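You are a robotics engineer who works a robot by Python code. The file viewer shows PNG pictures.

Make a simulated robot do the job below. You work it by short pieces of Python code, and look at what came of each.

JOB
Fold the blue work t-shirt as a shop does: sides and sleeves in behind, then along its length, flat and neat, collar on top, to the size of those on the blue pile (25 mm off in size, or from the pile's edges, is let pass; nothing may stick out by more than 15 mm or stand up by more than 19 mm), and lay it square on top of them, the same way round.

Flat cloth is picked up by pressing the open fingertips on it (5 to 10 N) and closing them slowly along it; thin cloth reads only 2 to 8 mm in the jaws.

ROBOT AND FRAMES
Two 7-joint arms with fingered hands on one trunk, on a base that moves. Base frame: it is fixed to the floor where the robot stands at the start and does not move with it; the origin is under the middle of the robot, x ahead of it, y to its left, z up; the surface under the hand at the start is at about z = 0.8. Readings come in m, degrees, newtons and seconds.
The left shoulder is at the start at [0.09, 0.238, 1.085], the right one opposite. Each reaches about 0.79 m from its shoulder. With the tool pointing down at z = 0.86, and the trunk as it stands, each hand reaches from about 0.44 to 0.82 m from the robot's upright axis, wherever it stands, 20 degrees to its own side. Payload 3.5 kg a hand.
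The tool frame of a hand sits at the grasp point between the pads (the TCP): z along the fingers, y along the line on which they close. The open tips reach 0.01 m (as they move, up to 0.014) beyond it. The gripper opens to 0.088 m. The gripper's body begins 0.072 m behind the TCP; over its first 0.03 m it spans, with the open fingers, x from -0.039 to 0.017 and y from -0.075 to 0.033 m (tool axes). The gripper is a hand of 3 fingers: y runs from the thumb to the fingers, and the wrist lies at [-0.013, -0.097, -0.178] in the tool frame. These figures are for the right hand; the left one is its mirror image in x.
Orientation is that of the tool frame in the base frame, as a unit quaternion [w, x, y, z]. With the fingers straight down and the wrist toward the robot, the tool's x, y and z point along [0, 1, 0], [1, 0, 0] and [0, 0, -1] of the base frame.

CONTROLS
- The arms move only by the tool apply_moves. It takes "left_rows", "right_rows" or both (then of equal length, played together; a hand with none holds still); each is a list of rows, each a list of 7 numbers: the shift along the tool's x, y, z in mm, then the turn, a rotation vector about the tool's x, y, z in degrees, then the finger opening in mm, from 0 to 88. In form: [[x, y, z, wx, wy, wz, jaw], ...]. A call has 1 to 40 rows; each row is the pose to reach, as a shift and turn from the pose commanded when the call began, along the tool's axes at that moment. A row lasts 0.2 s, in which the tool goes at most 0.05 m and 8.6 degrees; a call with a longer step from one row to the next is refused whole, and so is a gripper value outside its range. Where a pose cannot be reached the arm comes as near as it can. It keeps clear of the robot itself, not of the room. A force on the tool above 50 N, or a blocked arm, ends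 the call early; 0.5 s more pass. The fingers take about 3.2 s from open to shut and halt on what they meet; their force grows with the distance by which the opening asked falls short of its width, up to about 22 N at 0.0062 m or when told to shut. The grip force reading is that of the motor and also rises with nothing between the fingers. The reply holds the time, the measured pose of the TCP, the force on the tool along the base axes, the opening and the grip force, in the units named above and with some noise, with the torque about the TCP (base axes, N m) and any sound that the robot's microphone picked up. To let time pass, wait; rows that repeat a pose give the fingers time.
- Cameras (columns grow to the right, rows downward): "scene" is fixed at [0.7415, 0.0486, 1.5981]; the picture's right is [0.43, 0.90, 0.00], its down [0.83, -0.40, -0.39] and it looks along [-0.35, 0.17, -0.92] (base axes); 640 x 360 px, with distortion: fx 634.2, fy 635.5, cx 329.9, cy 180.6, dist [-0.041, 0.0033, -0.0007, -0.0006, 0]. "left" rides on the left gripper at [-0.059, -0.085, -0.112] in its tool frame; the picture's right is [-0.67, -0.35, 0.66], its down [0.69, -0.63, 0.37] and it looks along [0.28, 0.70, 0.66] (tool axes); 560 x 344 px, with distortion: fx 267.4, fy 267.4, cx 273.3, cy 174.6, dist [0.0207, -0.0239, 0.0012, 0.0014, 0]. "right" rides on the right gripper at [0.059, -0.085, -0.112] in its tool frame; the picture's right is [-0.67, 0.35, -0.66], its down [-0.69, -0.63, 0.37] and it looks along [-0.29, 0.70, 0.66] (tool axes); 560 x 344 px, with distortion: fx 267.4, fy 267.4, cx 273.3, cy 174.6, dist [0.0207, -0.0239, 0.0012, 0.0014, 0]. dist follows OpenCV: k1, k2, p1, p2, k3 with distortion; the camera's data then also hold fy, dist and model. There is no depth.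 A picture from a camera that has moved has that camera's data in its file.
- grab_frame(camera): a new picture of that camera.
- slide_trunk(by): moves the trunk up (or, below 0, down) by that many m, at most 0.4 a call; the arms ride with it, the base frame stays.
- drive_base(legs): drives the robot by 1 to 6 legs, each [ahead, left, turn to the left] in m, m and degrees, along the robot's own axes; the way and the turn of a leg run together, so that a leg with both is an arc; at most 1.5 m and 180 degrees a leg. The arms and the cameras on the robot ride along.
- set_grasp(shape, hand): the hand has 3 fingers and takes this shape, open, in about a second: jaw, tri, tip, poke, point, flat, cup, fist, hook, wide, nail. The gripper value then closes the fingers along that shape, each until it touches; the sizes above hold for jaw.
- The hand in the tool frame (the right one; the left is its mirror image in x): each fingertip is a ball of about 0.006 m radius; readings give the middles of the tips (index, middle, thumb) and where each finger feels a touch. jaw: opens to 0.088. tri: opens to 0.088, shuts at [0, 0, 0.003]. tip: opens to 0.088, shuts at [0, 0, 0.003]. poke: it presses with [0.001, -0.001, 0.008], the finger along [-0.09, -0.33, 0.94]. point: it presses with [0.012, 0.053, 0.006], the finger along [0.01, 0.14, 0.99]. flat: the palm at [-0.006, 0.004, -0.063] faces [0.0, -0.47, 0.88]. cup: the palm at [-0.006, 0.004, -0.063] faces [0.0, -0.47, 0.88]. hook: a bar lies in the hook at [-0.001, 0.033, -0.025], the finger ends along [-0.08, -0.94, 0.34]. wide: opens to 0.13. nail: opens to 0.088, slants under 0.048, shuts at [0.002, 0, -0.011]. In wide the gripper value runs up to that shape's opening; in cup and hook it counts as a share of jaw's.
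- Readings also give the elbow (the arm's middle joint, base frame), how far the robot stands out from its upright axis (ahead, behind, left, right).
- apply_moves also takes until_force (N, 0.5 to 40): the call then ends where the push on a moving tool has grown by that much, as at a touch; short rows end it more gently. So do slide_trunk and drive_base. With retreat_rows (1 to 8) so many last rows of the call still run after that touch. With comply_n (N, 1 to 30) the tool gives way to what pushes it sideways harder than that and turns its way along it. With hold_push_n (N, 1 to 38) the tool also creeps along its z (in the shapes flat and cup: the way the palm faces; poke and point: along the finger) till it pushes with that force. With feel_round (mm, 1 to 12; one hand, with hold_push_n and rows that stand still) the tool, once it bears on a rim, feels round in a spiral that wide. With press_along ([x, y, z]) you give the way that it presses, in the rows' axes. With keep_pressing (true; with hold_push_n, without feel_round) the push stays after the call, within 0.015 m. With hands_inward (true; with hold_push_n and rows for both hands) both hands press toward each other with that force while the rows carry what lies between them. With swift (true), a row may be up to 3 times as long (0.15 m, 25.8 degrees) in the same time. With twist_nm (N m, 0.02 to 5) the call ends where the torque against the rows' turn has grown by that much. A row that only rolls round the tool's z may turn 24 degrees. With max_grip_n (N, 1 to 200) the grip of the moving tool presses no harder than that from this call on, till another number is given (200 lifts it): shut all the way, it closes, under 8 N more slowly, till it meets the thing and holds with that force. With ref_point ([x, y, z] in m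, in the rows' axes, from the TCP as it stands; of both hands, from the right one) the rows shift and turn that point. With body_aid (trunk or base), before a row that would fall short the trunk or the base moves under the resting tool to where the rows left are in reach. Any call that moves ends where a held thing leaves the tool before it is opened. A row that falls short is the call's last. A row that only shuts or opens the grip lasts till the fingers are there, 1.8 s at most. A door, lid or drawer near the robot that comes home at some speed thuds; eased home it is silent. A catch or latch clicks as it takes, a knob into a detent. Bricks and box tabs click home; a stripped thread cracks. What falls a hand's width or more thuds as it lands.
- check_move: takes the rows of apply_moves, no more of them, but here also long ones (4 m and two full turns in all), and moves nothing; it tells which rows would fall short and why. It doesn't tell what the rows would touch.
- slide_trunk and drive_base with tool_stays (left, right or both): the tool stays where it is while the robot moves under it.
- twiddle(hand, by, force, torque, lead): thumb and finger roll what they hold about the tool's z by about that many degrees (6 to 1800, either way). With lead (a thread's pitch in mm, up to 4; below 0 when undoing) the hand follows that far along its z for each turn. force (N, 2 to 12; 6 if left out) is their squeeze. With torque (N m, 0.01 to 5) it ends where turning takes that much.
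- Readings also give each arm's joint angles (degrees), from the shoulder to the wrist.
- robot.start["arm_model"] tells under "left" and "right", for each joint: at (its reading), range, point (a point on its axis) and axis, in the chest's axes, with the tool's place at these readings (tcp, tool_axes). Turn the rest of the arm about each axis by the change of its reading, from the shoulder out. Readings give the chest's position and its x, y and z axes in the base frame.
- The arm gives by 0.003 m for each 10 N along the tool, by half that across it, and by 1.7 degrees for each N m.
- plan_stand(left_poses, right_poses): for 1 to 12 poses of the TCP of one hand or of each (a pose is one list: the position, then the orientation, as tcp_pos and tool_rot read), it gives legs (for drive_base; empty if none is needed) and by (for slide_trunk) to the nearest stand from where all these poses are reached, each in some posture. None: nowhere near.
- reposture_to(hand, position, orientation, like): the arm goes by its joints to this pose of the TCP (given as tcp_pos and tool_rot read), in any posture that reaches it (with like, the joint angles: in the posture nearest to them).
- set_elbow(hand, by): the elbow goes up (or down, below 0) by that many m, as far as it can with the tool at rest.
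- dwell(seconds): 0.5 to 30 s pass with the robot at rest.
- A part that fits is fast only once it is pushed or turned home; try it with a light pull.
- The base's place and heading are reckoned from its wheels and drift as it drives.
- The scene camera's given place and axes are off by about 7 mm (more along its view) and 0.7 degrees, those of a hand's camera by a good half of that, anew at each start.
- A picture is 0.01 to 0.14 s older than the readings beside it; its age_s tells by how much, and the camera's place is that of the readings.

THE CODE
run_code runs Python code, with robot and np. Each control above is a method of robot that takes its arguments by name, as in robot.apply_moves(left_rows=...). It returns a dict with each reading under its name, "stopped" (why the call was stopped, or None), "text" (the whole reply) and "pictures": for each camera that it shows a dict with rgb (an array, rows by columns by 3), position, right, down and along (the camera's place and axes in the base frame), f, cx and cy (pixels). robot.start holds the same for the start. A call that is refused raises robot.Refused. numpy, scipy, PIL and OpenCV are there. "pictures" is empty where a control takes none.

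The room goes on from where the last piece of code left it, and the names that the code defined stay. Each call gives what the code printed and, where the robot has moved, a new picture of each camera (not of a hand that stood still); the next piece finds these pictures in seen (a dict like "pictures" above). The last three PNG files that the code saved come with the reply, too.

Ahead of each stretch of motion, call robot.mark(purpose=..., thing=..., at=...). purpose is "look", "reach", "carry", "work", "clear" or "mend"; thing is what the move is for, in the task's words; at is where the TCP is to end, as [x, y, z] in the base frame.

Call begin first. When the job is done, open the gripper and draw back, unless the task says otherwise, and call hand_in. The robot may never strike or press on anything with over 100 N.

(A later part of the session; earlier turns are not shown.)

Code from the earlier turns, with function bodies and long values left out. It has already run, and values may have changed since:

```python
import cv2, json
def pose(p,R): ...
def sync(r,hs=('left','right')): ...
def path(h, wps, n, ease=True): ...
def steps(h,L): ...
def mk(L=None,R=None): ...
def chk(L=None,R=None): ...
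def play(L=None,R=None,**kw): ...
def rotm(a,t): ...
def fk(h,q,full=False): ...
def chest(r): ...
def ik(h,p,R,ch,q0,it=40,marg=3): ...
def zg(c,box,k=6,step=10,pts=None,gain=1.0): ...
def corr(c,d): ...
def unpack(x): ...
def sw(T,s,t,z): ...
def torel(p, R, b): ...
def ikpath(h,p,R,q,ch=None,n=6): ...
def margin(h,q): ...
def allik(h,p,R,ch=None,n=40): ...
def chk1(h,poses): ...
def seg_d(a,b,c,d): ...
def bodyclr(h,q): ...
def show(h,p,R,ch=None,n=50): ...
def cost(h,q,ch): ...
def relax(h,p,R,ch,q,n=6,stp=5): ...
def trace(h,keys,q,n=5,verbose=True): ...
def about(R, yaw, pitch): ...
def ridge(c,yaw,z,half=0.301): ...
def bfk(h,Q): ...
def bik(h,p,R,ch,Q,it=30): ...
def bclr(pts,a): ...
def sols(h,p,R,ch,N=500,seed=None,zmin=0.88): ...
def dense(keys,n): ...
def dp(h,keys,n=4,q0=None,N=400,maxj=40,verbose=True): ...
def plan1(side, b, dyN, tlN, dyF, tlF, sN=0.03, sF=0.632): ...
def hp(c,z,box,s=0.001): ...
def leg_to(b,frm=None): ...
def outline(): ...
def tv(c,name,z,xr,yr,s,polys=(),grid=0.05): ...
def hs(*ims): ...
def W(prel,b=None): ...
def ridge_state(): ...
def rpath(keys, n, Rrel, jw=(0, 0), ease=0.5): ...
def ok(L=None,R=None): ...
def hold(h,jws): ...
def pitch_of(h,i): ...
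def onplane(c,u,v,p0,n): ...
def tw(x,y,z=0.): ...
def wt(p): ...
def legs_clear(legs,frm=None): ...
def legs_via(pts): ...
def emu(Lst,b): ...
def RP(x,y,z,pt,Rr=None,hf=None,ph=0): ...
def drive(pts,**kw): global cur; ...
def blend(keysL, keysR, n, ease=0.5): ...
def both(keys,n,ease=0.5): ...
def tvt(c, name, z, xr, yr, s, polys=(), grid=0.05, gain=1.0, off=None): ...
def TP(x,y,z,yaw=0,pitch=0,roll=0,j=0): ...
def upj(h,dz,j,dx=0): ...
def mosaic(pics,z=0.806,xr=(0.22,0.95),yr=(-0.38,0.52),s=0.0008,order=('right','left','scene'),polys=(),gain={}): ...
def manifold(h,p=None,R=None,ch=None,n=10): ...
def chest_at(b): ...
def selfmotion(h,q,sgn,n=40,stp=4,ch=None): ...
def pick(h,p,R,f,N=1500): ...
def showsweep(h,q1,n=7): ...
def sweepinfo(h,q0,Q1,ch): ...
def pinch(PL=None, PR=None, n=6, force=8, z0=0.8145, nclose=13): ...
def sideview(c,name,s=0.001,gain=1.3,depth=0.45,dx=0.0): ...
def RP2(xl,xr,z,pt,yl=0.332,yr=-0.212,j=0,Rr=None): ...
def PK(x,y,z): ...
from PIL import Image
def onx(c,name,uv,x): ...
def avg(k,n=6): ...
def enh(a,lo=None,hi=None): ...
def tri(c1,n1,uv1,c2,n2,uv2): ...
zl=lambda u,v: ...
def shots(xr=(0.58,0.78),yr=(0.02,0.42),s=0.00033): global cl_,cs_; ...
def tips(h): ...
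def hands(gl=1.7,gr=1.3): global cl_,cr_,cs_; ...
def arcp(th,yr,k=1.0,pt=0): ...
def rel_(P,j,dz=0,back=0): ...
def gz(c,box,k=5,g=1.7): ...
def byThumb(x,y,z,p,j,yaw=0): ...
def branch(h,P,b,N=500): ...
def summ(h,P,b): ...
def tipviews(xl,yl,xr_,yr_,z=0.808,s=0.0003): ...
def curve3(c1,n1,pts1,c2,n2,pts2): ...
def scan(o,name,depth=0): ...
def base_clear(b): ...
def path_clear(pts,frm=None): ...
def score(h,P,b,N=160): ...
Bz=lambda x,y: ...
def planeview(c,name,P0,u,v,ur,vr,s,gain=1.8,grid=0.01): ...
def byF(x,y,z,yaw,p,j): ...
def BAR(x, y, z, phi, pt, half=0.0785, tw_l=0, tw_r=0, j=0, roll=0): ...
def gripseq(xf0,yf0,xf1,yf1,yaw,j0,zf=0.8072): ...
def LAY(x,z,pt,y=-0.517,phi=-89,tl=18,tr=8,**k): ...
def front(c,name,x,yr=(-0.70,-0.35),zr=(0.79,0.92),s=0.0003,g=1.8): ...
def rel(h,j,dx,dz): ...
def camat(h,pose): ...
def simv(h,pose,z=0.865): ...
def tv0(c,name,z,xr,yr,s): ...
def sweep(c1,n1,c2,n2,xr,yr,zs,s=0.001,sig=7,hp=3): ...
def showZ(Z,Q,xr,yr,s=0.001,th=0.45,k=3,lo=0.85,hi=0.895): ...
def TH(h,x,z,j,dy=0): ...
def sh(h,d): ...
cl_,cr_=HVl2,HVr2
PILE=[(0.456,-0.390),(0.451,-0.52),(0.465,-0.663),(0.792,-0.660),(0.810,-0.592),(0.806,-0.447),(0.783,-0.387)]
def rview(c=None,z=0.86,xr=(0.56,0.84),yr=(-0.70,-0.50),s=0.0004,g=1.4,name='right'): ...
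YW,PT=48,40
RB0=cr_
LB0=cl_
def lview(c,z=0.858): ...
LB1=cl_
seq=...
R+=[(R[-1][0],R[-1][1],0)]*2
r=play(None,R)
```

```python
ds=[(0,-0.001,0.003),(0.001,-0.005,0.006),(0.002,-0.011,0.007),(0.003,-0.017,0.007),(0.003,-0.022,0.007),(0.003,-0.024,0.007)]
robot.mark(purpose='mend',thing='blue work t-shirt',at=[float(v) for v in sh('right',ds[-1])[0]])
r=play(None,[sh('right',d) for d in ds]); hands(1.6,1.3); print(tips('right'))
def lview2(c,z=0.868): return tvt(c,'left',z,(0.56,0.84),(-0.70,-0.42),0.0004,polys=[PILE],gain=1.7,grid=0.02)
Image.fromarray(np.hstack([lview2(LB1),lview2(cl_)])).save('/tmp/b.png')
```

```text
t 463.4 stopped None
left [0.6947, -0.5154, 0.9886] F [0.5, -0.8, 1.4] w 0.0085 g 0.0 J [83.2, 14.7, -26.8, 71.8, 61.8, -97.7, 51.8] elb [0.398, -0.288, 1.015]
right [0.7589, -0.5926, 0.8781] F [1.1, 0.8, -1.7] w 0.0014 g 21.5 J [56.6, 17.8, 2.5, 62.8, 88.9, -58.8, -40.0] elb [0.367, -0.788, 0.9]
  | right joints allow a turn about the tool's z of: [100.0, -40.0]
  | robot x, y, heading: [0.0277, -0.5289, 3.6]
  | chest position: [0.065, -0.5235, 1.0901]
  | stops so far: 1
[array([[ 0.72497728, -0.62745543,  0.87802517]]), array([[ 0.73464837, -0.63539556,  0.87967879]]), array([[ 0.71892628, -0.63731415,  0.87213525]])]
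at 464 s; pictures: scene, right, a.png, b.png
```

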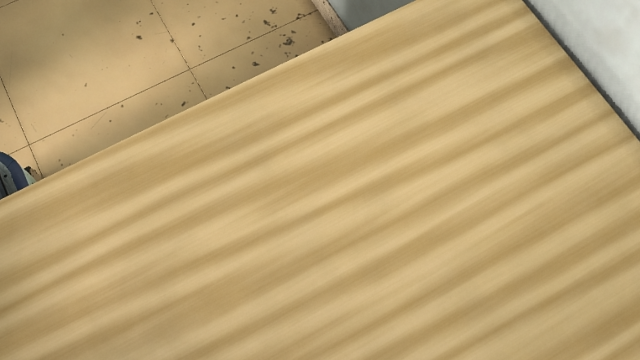

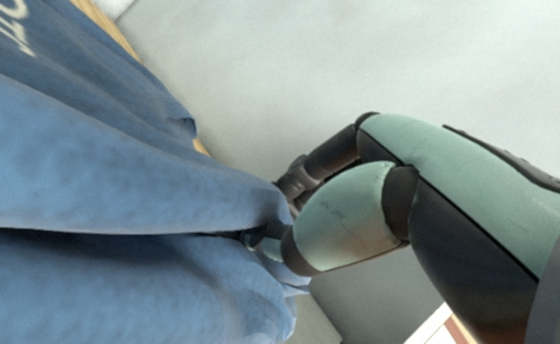

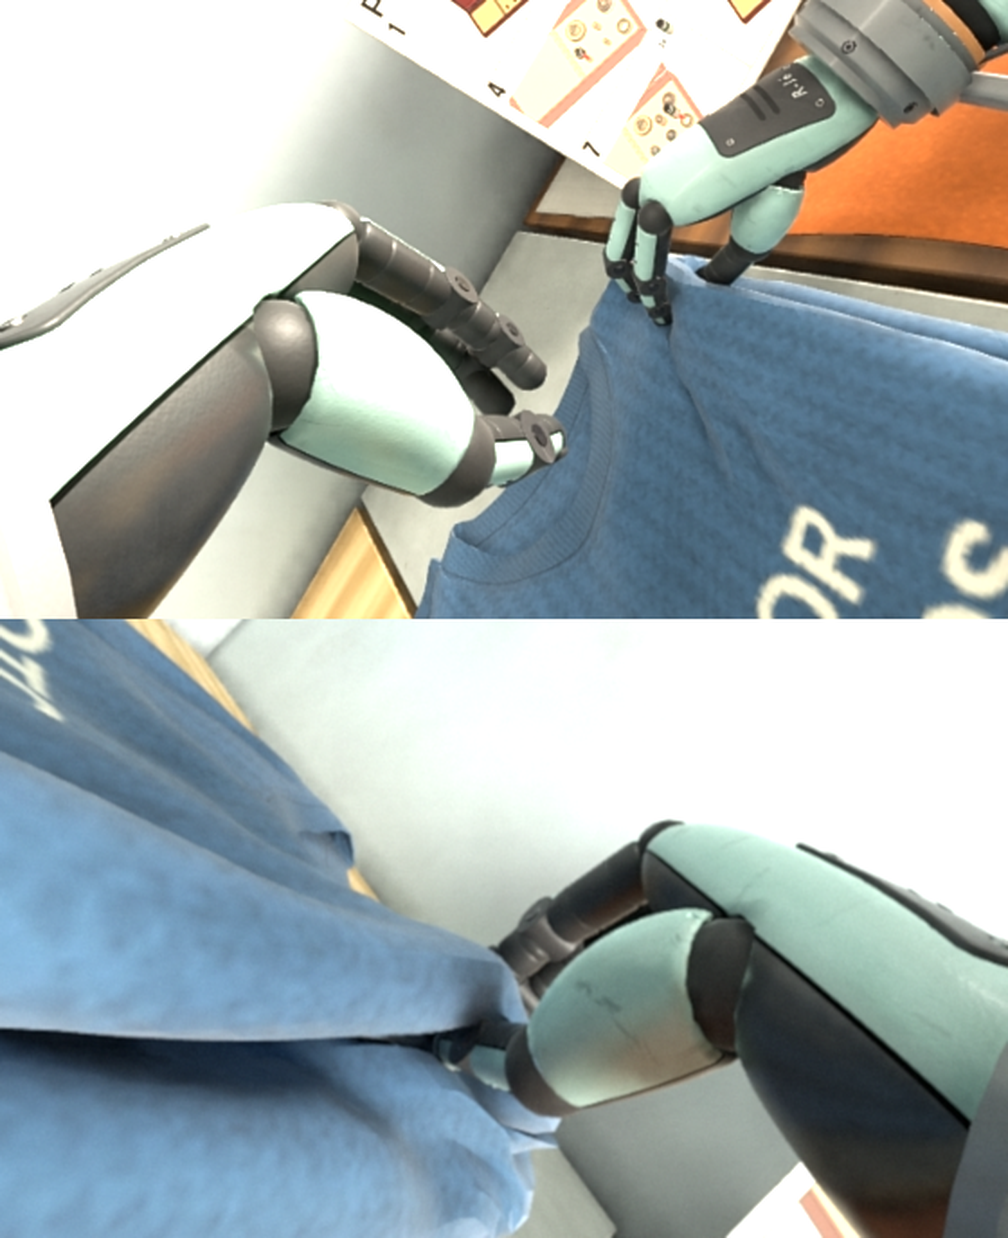

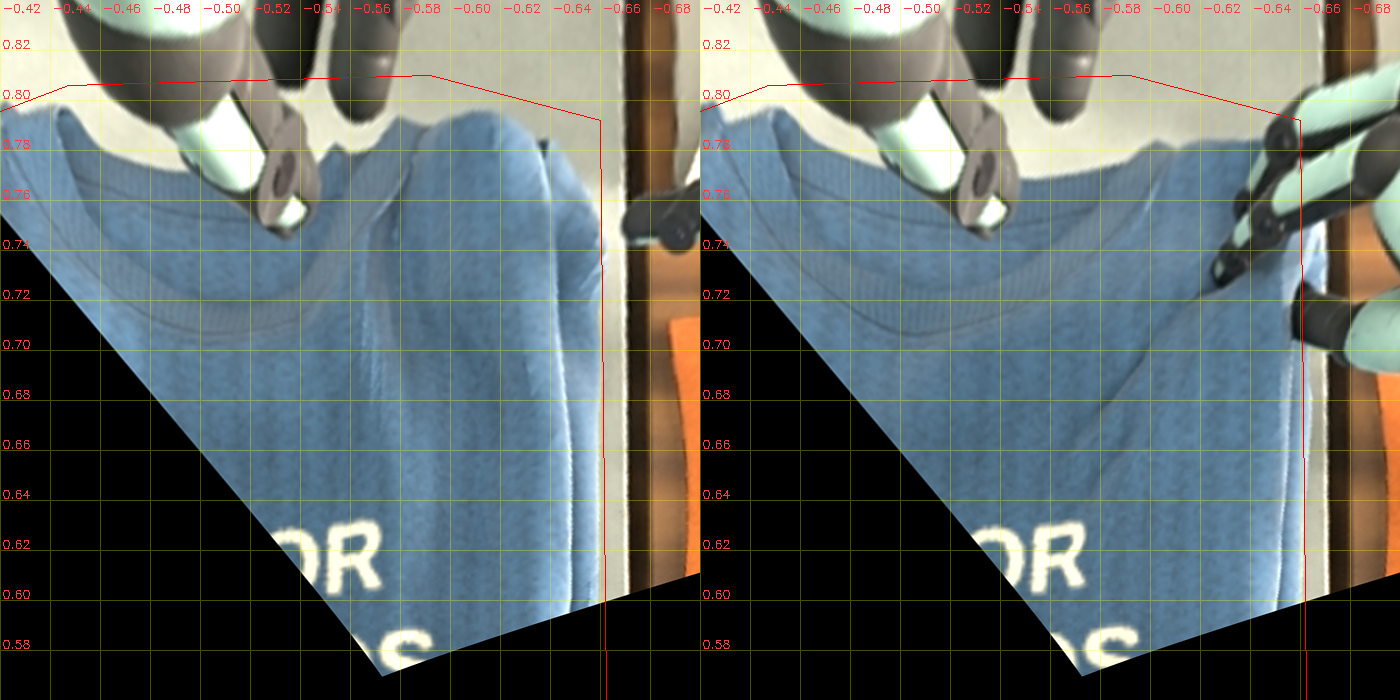

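```python
seq=[(0.721,-0.638,0.871,6),(0.721,-0.638,0.871,12),(0.721,-0.638,0.871,17),(0.721,-0.638,0.871,23),(0.721,-0.639,0.871,28),(0.720,-0.642,0.871,34),(0.717,-0.649,0.872,39),(0.713,-0.659,0.874,44),(0.708,-0.671,0.876,48),(0.704,-0.682,0.878,50),(0.702,-0.689,0.879,50)]
R=[byThumb(x,y,z,PT,j,YW) for x,y,z,j in seq]
robot.mark(purpose='clear',thing='blue work t-shirt',at=[float(v) for v in R[-1][0]])
print(ok(None,R)); r=play(None,R); hands(1.6,1.3)
Image.fromarray(np.hstack([lview2(LB1,0.86),lview2(cl_,0.86)])).save('/tmp/b.png'); print(wt(cr_['position']),wt(cl_['position']))
```

```text
OK
t 466.8 stopped None
left [0.6947, -0.5157, 0.9886] F [0.6, -0.8, 1.2] w 0.0085 g 0.0 J [83.2, 14.7, -26.8, 71.8, 61.8, -97.7, 51.8] elb [0.398, -0.288, 1.015]
right [0.7542, -0.6309, 0.9016] F [1.4, 0.9, 1.0] w 0.0476 g 0.0 J [55.5, 22.5, 3.7, 66.8, 92.4, -63.4, -35.7] elb [0.365, -0.814, 0.904]
  | right joints allow a turn about the tool's z of: [180.0, -40.0]
  | robot x, y, heading: [0.0277, -0.5289, 3.6]
  | chest position: [0.0649, -0.5239, 1.0901]
  | stops so far: 1
[ 0.58251053 -0.73600789  0.9332    ] [ 0.5486707  -0.56641666  1.0874    ]
at 467 s; pictures: scene, right, a.png, b.png
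```

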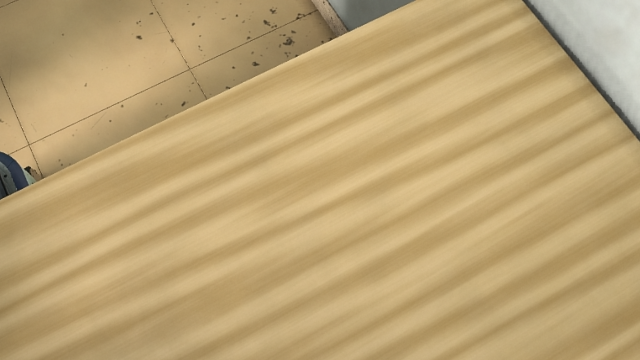

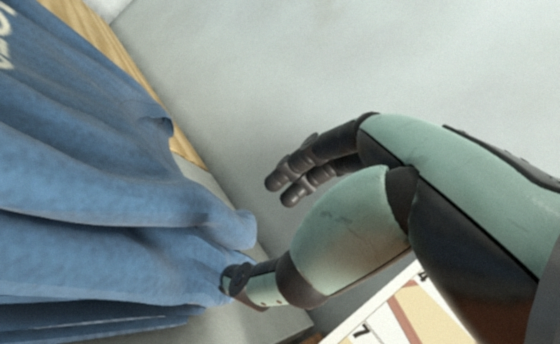

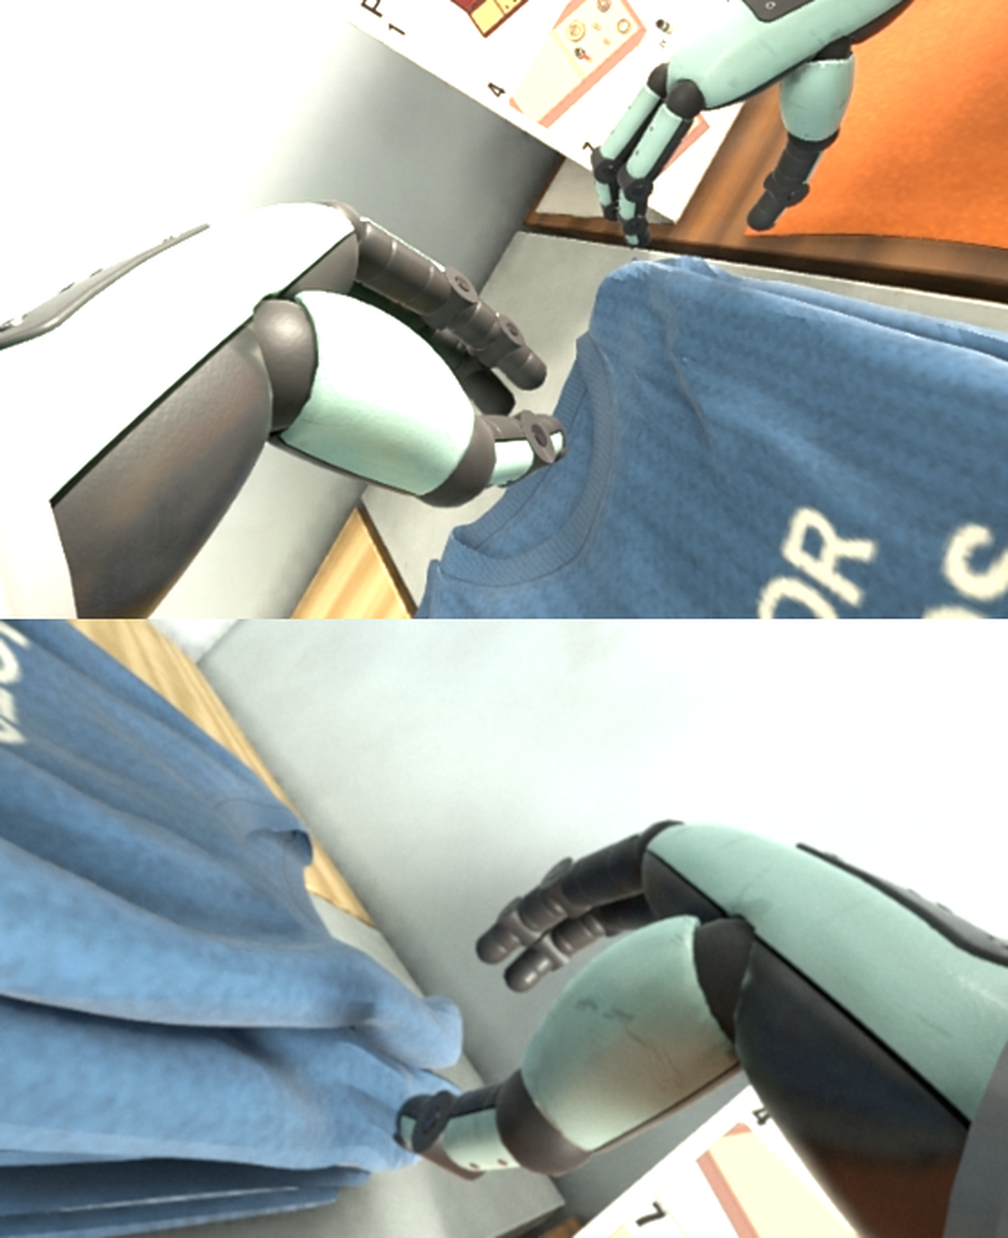

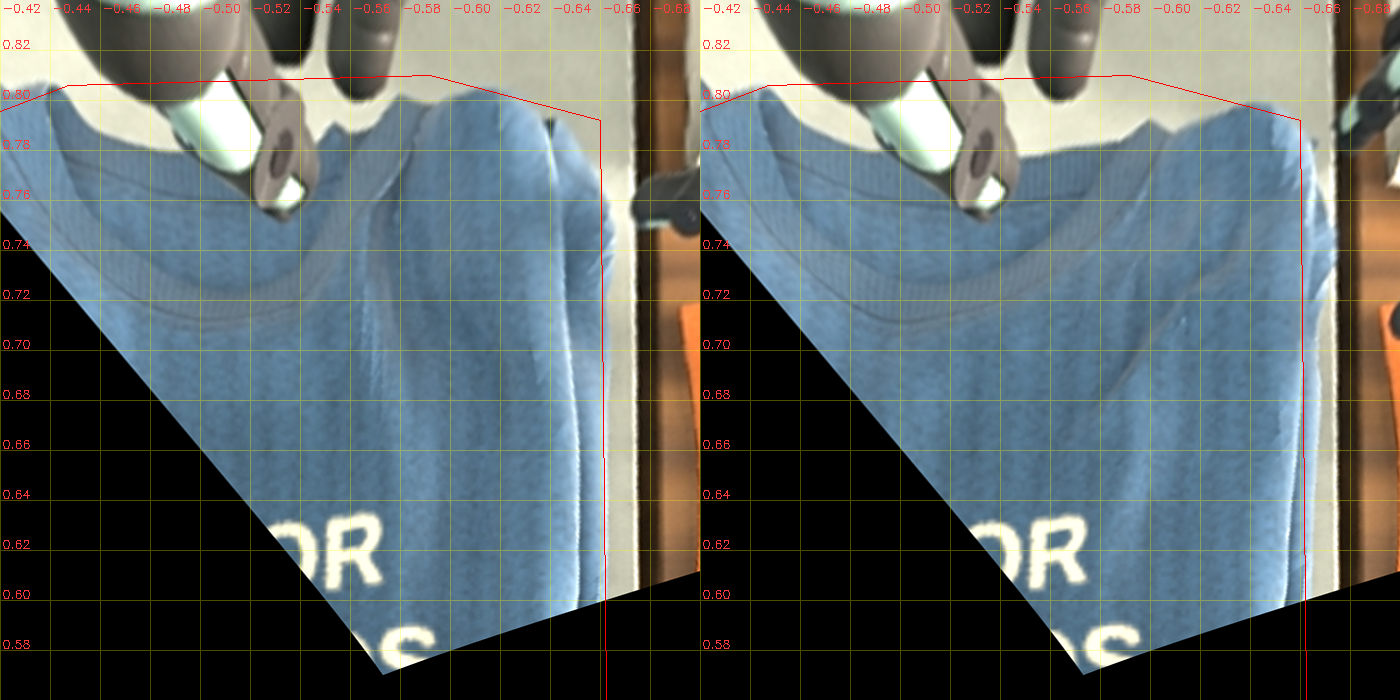

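```python
RB2=avg('right',8); LB2=avg('left',8)
Image.fromarray(gz(RB2,(0,150,290,344),5,1.5)).save('/tmp/a.png')
Image.fromarray(gz(LB2,(300,110,560,240),5,1.8)).save('/tmp/b.png')
Image.fromarray(planeview(RB2,'right',(0,-0.665,0),(1,0,0),(0,0,1),(0.60,0.82),(0.80,0.90),0.0002,gain=1.5)).save('/tmp/c.png')
```

```text
at 467 s; pictures: a.png, b.png, c.png
```

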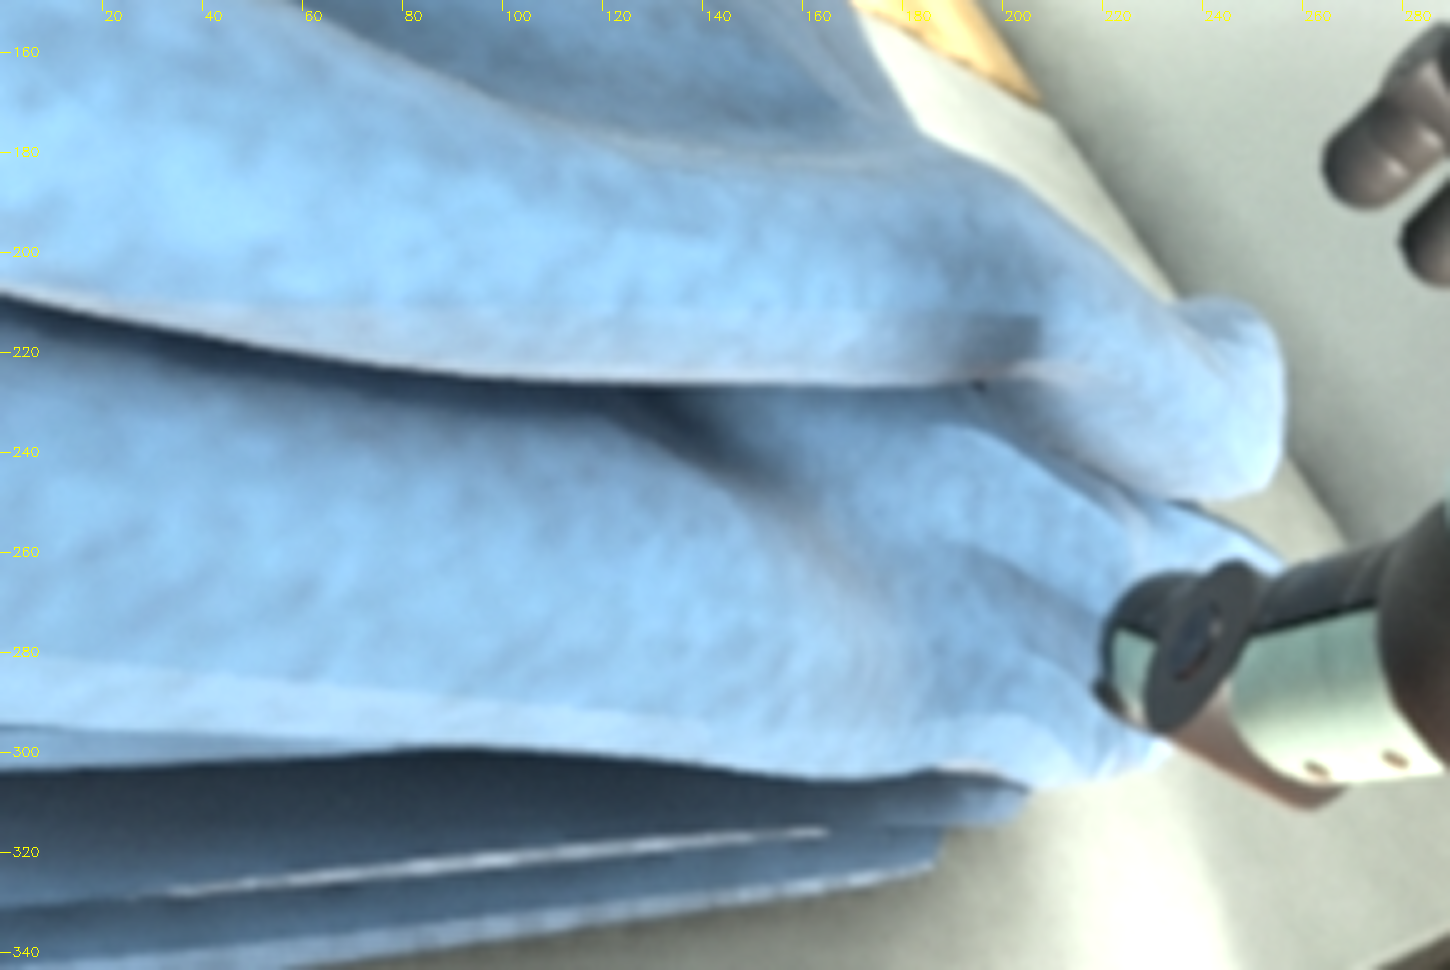

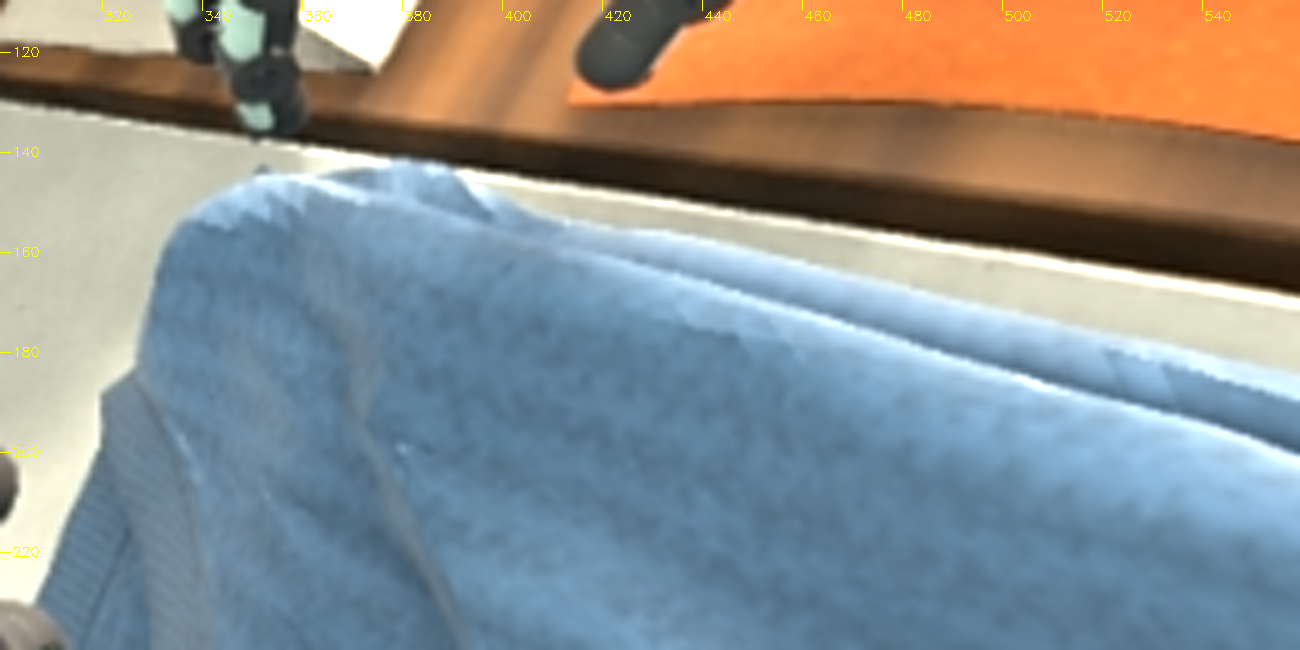

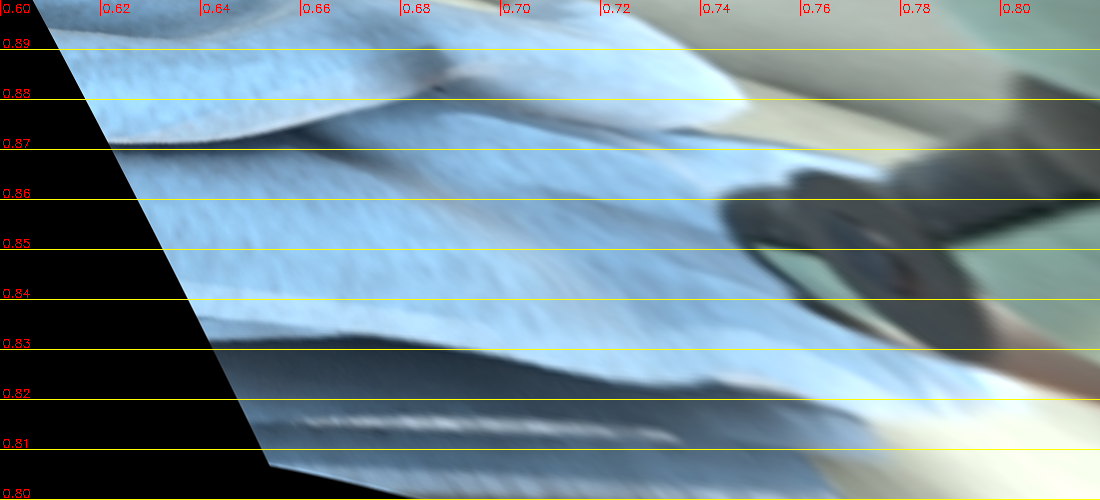

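```python
seq=[(0.712,-0.689,0.878,55),(0.728,-0.687,0.875,60),(0.742,-0.683,0.869,64),(0.749,-0.677,0.860,64),(0.750,-0.670,0.853,64),(0.750,-0.664,0.851,64),(0.750,-0.658,0.851,64),(0.750,-0.652,0.851,64),(0.750,-0.646,0.851,64),(0.750,-0.640,0.851,64),(0.750,-0.634,0.851,64),(0.750,-0.630,0.851,64)]
R=[byThumb(x,y,z,PT+2,j,YW) for x,y,z,j in seq]
robot.mark(purpose='mend',thing='blue work t-shirt',at=[float(v) for v in R[-1][0]])
o=ok(None,R); print(o)
if o=='OK': r=play(None,R)
hands(1.6,1.3)
Image.fromarray(np.hstack([lview2(LB2,0.86),lview2(cl_,0.86)])).save('/tmp/b.png')
```

```text
OK
t 469.4 stopped None
left [0.6943, -0.5158, 0.9887] F [0.3, -0.9, 1.4] w 0.0085 g 0.1 J [83.2, 14.7, -26.8, 71.8, 61.8, -97.6, 51.8] elb [0.398, -0.288, 1.015]
right [0.8017, -0.5663, 0.8798] F [1.5, -1.7, 1.9] w 0.0653 g 0.3 J [69.0, 14.7, 6.1, 39.4, 94.0, -55.1, -56.9] elb [0.403, -0.753, 0.951]
  | right joints allow a turn about the tool's z of: [120.0, -10.0]
  | robot x, y, heading: [0.0277, -0.5289, 3.6]
  | chest position: [0.0645, -0.5238, 1.0902]
  | stops so far: 1
at 470 s; pictures: scene, right, a.png, b.png
```

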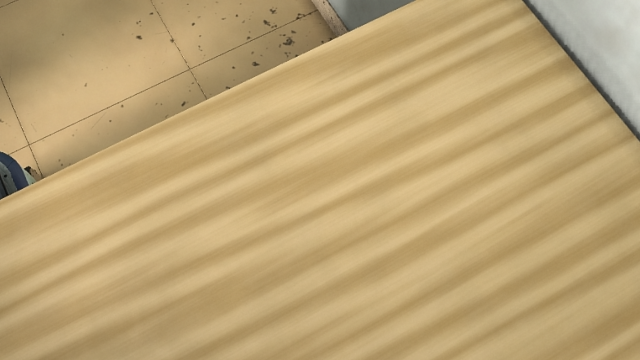

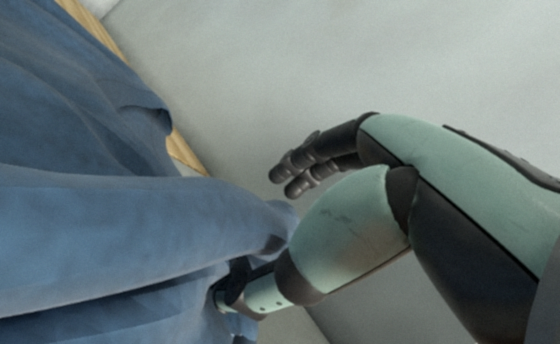

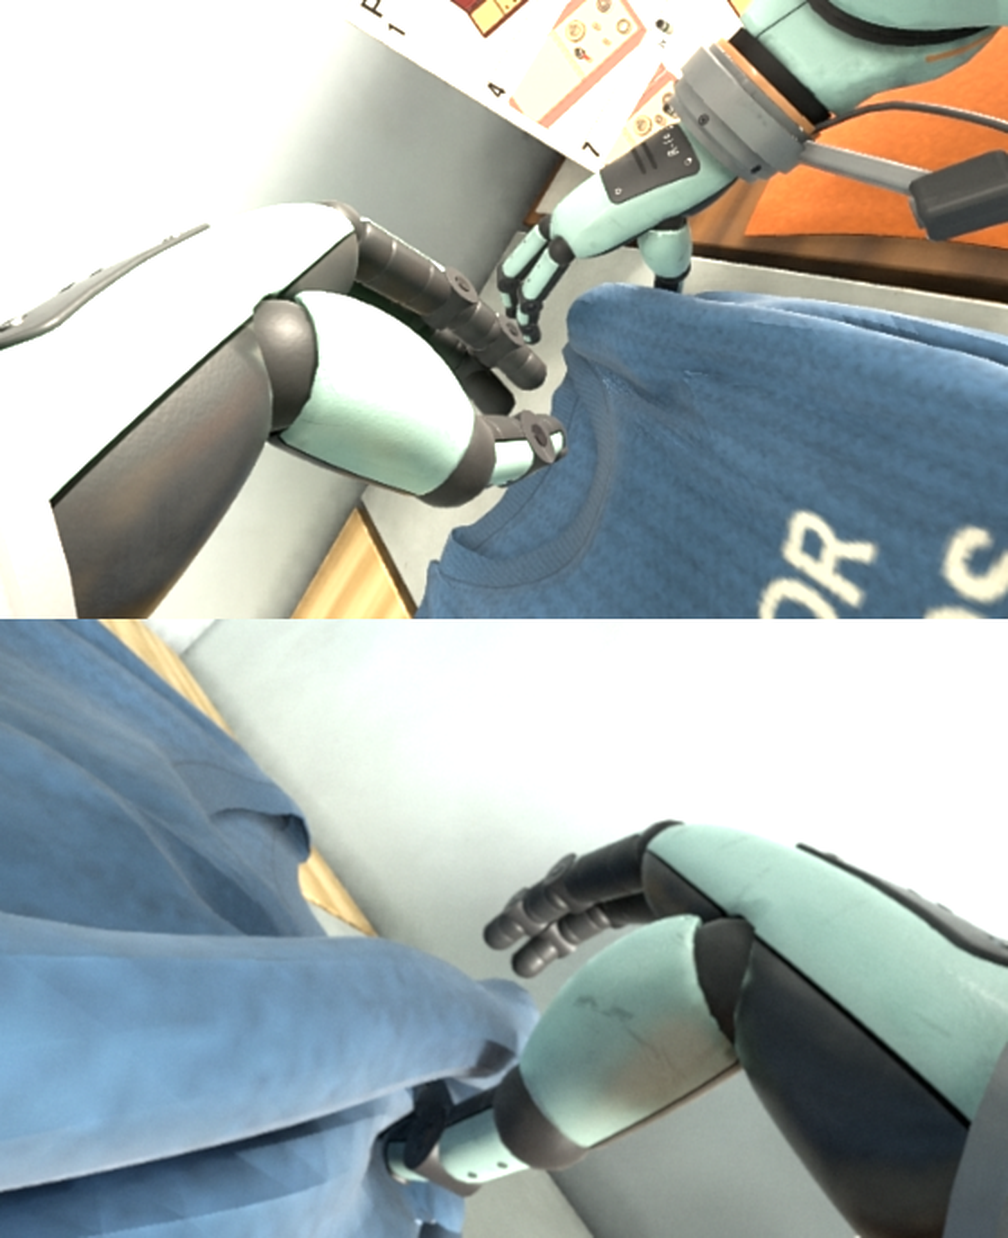

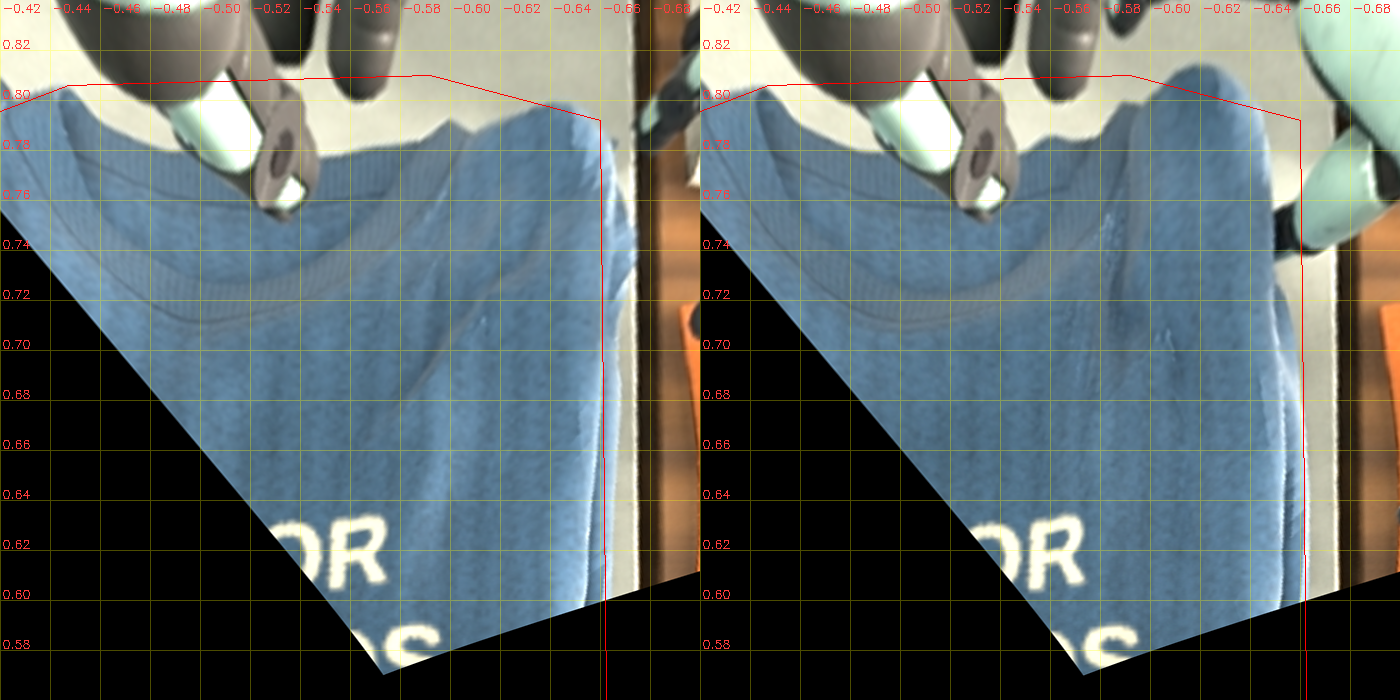

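```python
seq=[(0.750,-0.630,0.855),(0.750,-0.632,0.861),(0.749,-0.638,0.866),(0.746,-0.647,0.869),(0.740,-0.659,0.872),(0.730,-0.672,0.875),(0.718,-0.684,0.878),(0.708,-0.690,0.880)]
R=[byThumb(x,y,z,PT+2,64,YW) for x,y,z in seq]
robot.mark(purpose='clear',thing='blue work t-shirt',at=[float(v) for v in R[-1][0]])
r=play(None,R); hands(1.6,1.3)
Image.fromarray(np.hstack([lview2(LB2,0.86),lview2(cl_,0.86)])).save('/tmp/b.png')
Image.fromarray(planeview(cr_,'right',(0,-0.655,0),(1,0,0),(0,0,1),(0.60,0.82),(0.80,0.91),0.0002,gain=1.5)).save('/tmp/c.png'); print(wt(cr_['position']))
```

```text
t 471.7 stopped None
left [0.6947, -0.5156, 0.9886] F [0.2, -1.2, 1.5] w 0.0085 g 0.0 J [83.2, 14.7, -26.8, 71.8, 61.8, -97.7, 51.8] elb [0.398, -0.288, 1.015]
right [0.7627, -0.6289, 0.9081] F [0.9, 0.0, -0.6] w 0.0636 g 0.1 J [57.1, 21.8, 4.8, 64.0, 93.8, -62.8, -38.8] elb [0.371, -0.808, 0.91]
  | right joints allow a turn about the tool's z of: [170.0, -40.0]
  | robot x, y, heading: [0.0278, -0.5289, 3.6]
  | chest position: [0.0649, -0.5238, 1.0901]
  | stops so far: 1
[ 0.59057136 -0.73516352  0.9354    ]
at 472 s; pictures: scene, right, a.png, b.png, c.png
```

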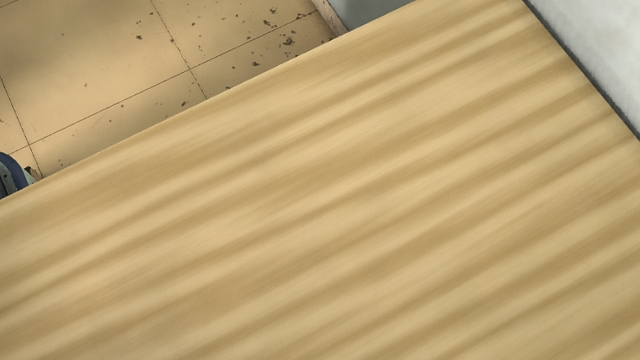

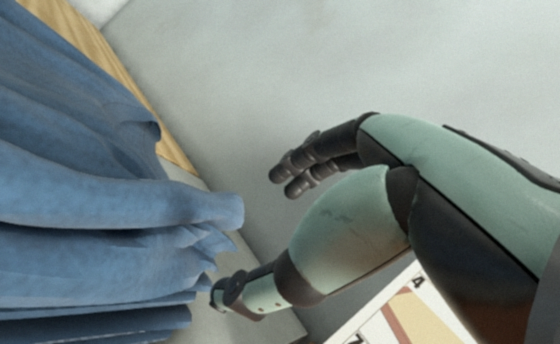

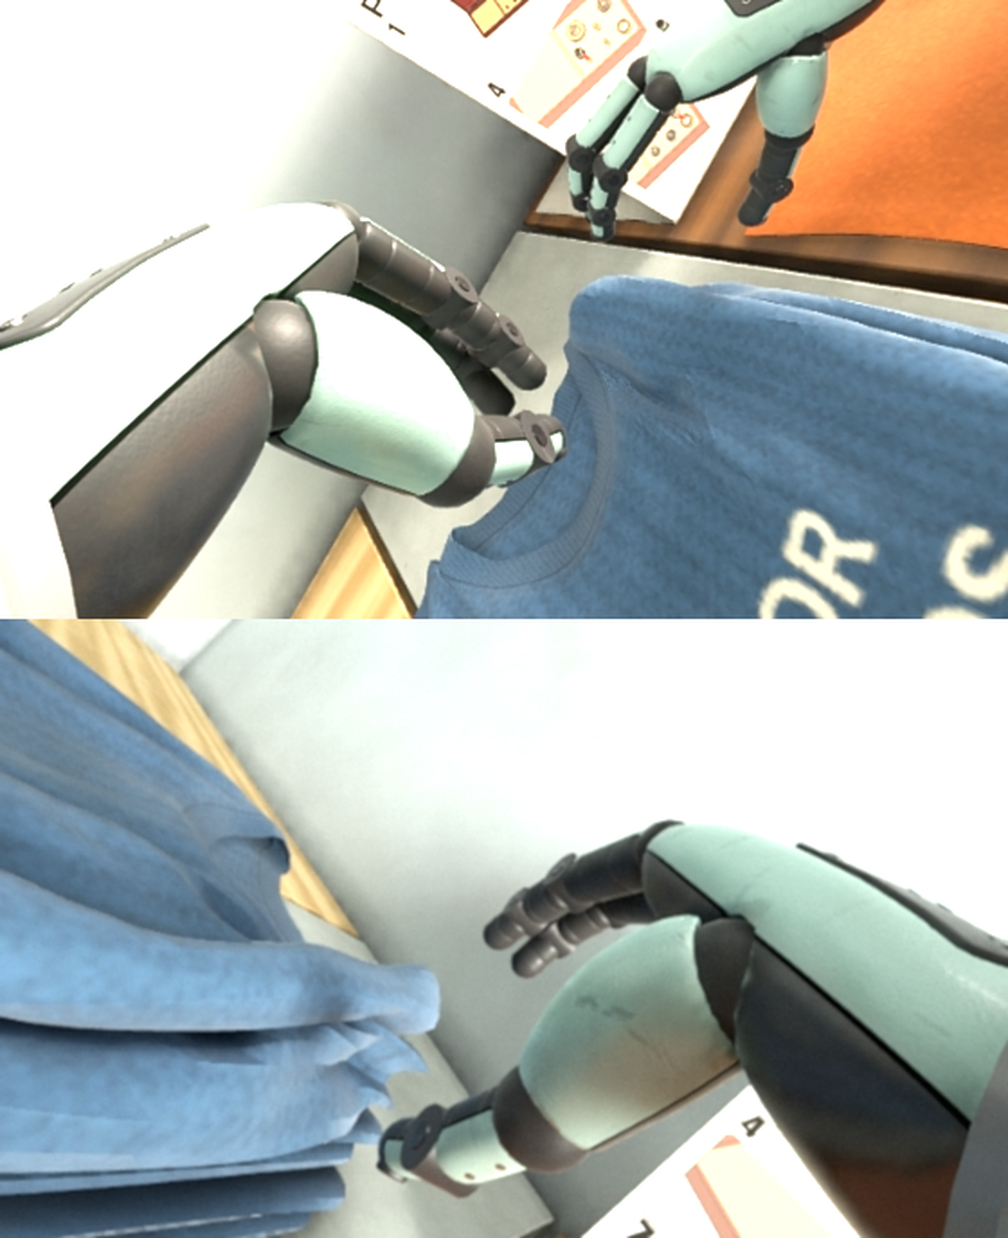

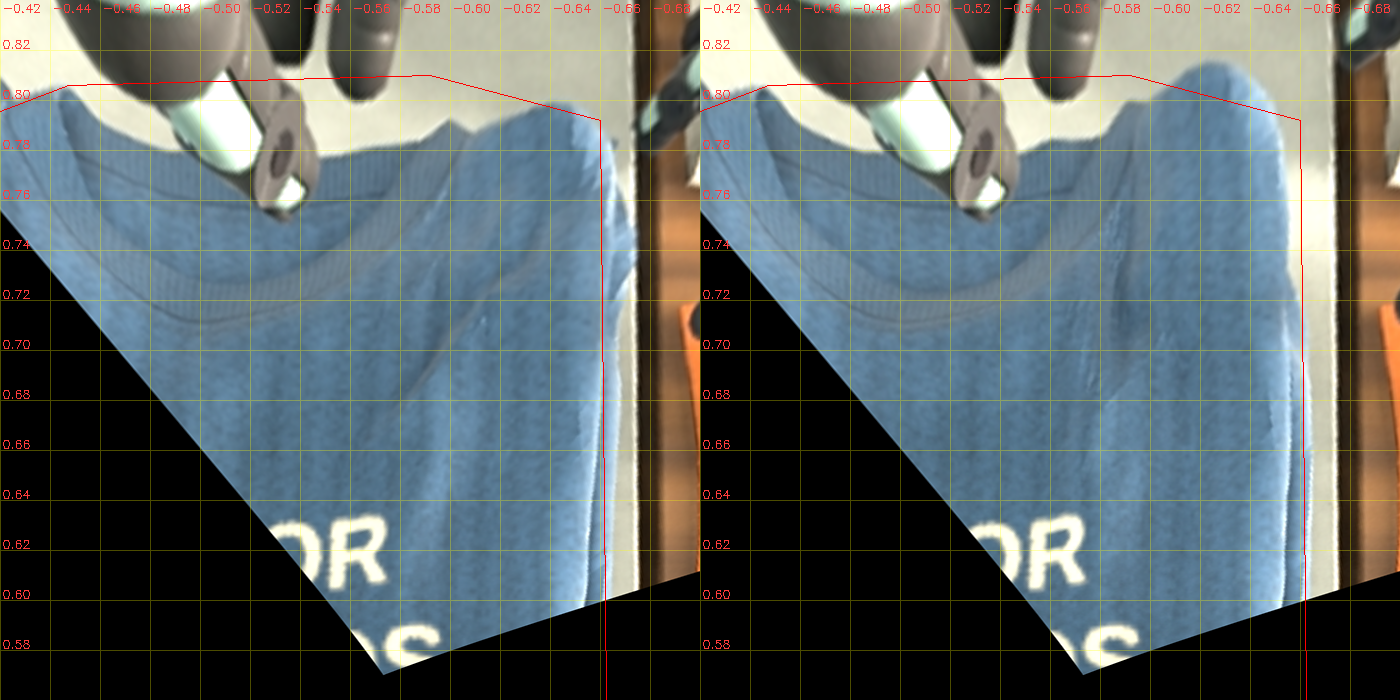

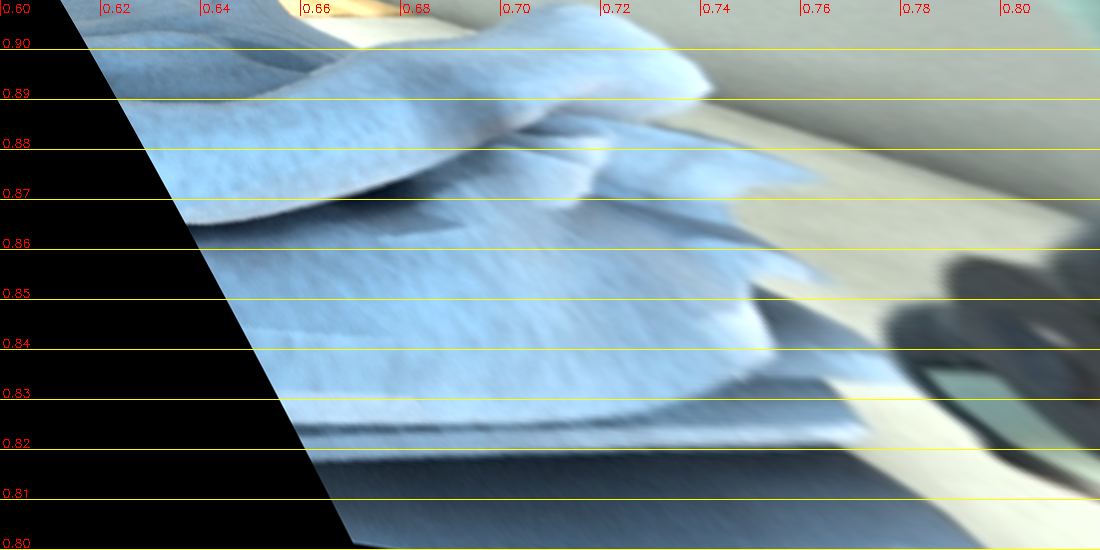

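```python
RB3=avg('right',8); LB3=avg('left',8)
cams={k:v for k,v in globals().items() if isinstance(v,dict) and 'rgb' in v and 'position' in v}
for k,v in cams.items(): print(k,v['rgb'].shape[:2],wt(v['position']).round(2),end=' | ')
sc=[k for k,v in cams.items() if v['rgb'].shape[1]==640]
ims=[]
for k in sc[-24:]:
    im=cv2.resize(np.clip(cams[k]['rgb'],0,255).astype(np.uint8),(400,225)); cv2.putText(im,k,(4,16),0,0.6,(255,0,0),2); ims.append(im)
while len(ims)%4: ims.append(np.zeros_like(ims[0]))
Image.fromarray(np.vstack([np.hstack(ims[i:i+4]) for i in range(0,len(ims),4)])).save('/tmp/a.png')
Image.fromarray(gz(RB3,(100,150,260,344),7,1.5)).save('/tmp/b.png')
print(); print(tri(LB3,'left',(330,157),RB3,'right',(243,205)))
```

```text
P1 (344, 560) [ 0.4  -0.21  1.24] | sc (360, 640) [0.74 0.01 1.6 ] | sc0 (360, 640) [0.74 0.01 1.6 ] | c0 (344, 560) [ 0.21 -0.04  0.92] | P2 (344, 560) [ 0.38 -0.47  1.12] | PL2 (344, 560) [ 0.31 -0.19  1.06] | SC2 (360, 640) [0.74 0.01 1.6 ] | P3 (344, 560) [0.62 0.17 1.12] | PL3 (344, 560) [0.33 0.2  1.06] | SC3 (360, 640) [0.74 0.01 1.6 ] | cs (360, 640) [0.75 0.01 1.6 ] | B4 (344, 560) [ 0.46 -0.67  1.17] | cl_ (344, 560) [ 0.55 -0.57  1.09] | cs_ (360, 640) [0.74 0.01 1.6 ] | cr_ (344, 560) [ 0.59 -0.74  0.94] | crA (344, 560) [ 0.51 -0.07  1.03] | crB (344, 560) [ 0.48 -0.07  0.9 ] | clA (344, 560) [ 0.33 -0.12  0.86] | clB (344, 560) [ 0.39 -0.26  0.97] | cc (360, 640) [0.75 0.01 1.6 ] | P1_ (344, 560) [ 0.4  -0.21  1.24] | P2_ (344, 560) [ 0.38 -0.47  1.12] | c1 (344, 560) [ 0.4  -0.22  1.24] | LVl (344, 560) [ 0.3  -0.5   0.89] | LVr (344, 560) [ 0.31 -0.54  0.9 ] | HVl (344, 560) [ 0.44 -0.38  1.18] | HVr (344, 560) [ 0.44 -0.67  1.19] | LVl2 (344, 560) [ 0.31 -0.5   0.9 ] | LVr2 (344, 560) [ 0.32 -0.54  0.91] | HVl2 (344,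 560) [ 0.45 -0.39  1.17] | HVr2 (344, 560) [ 0.46 -0.67  1.17] | RB0 (344, 560) [ 0.62 -0.71  0.94] | LB0 (344, 560) [ 0.55 -0.57  1.09] | RB1 (344, 560) [ 0.62 -0.71  0.95] | LB1 (344, 560) [ 0.55 -0.57  1.09] | RB2 (344, 560) [ 0.58 -0.74  0.93] | LB2 (344, 560) [ 0.55 -0.57  1.09] | RB3 (344, 560) [ 0.59 -0.74  0.94] | LB3 (344, 560) [ 0.55 -0.57  1.09] | 
(array([ 0.7654, -0.6301,  0.8962]), np.float64(0.0012))
at 472 s; pictures: a.png, b.png
```

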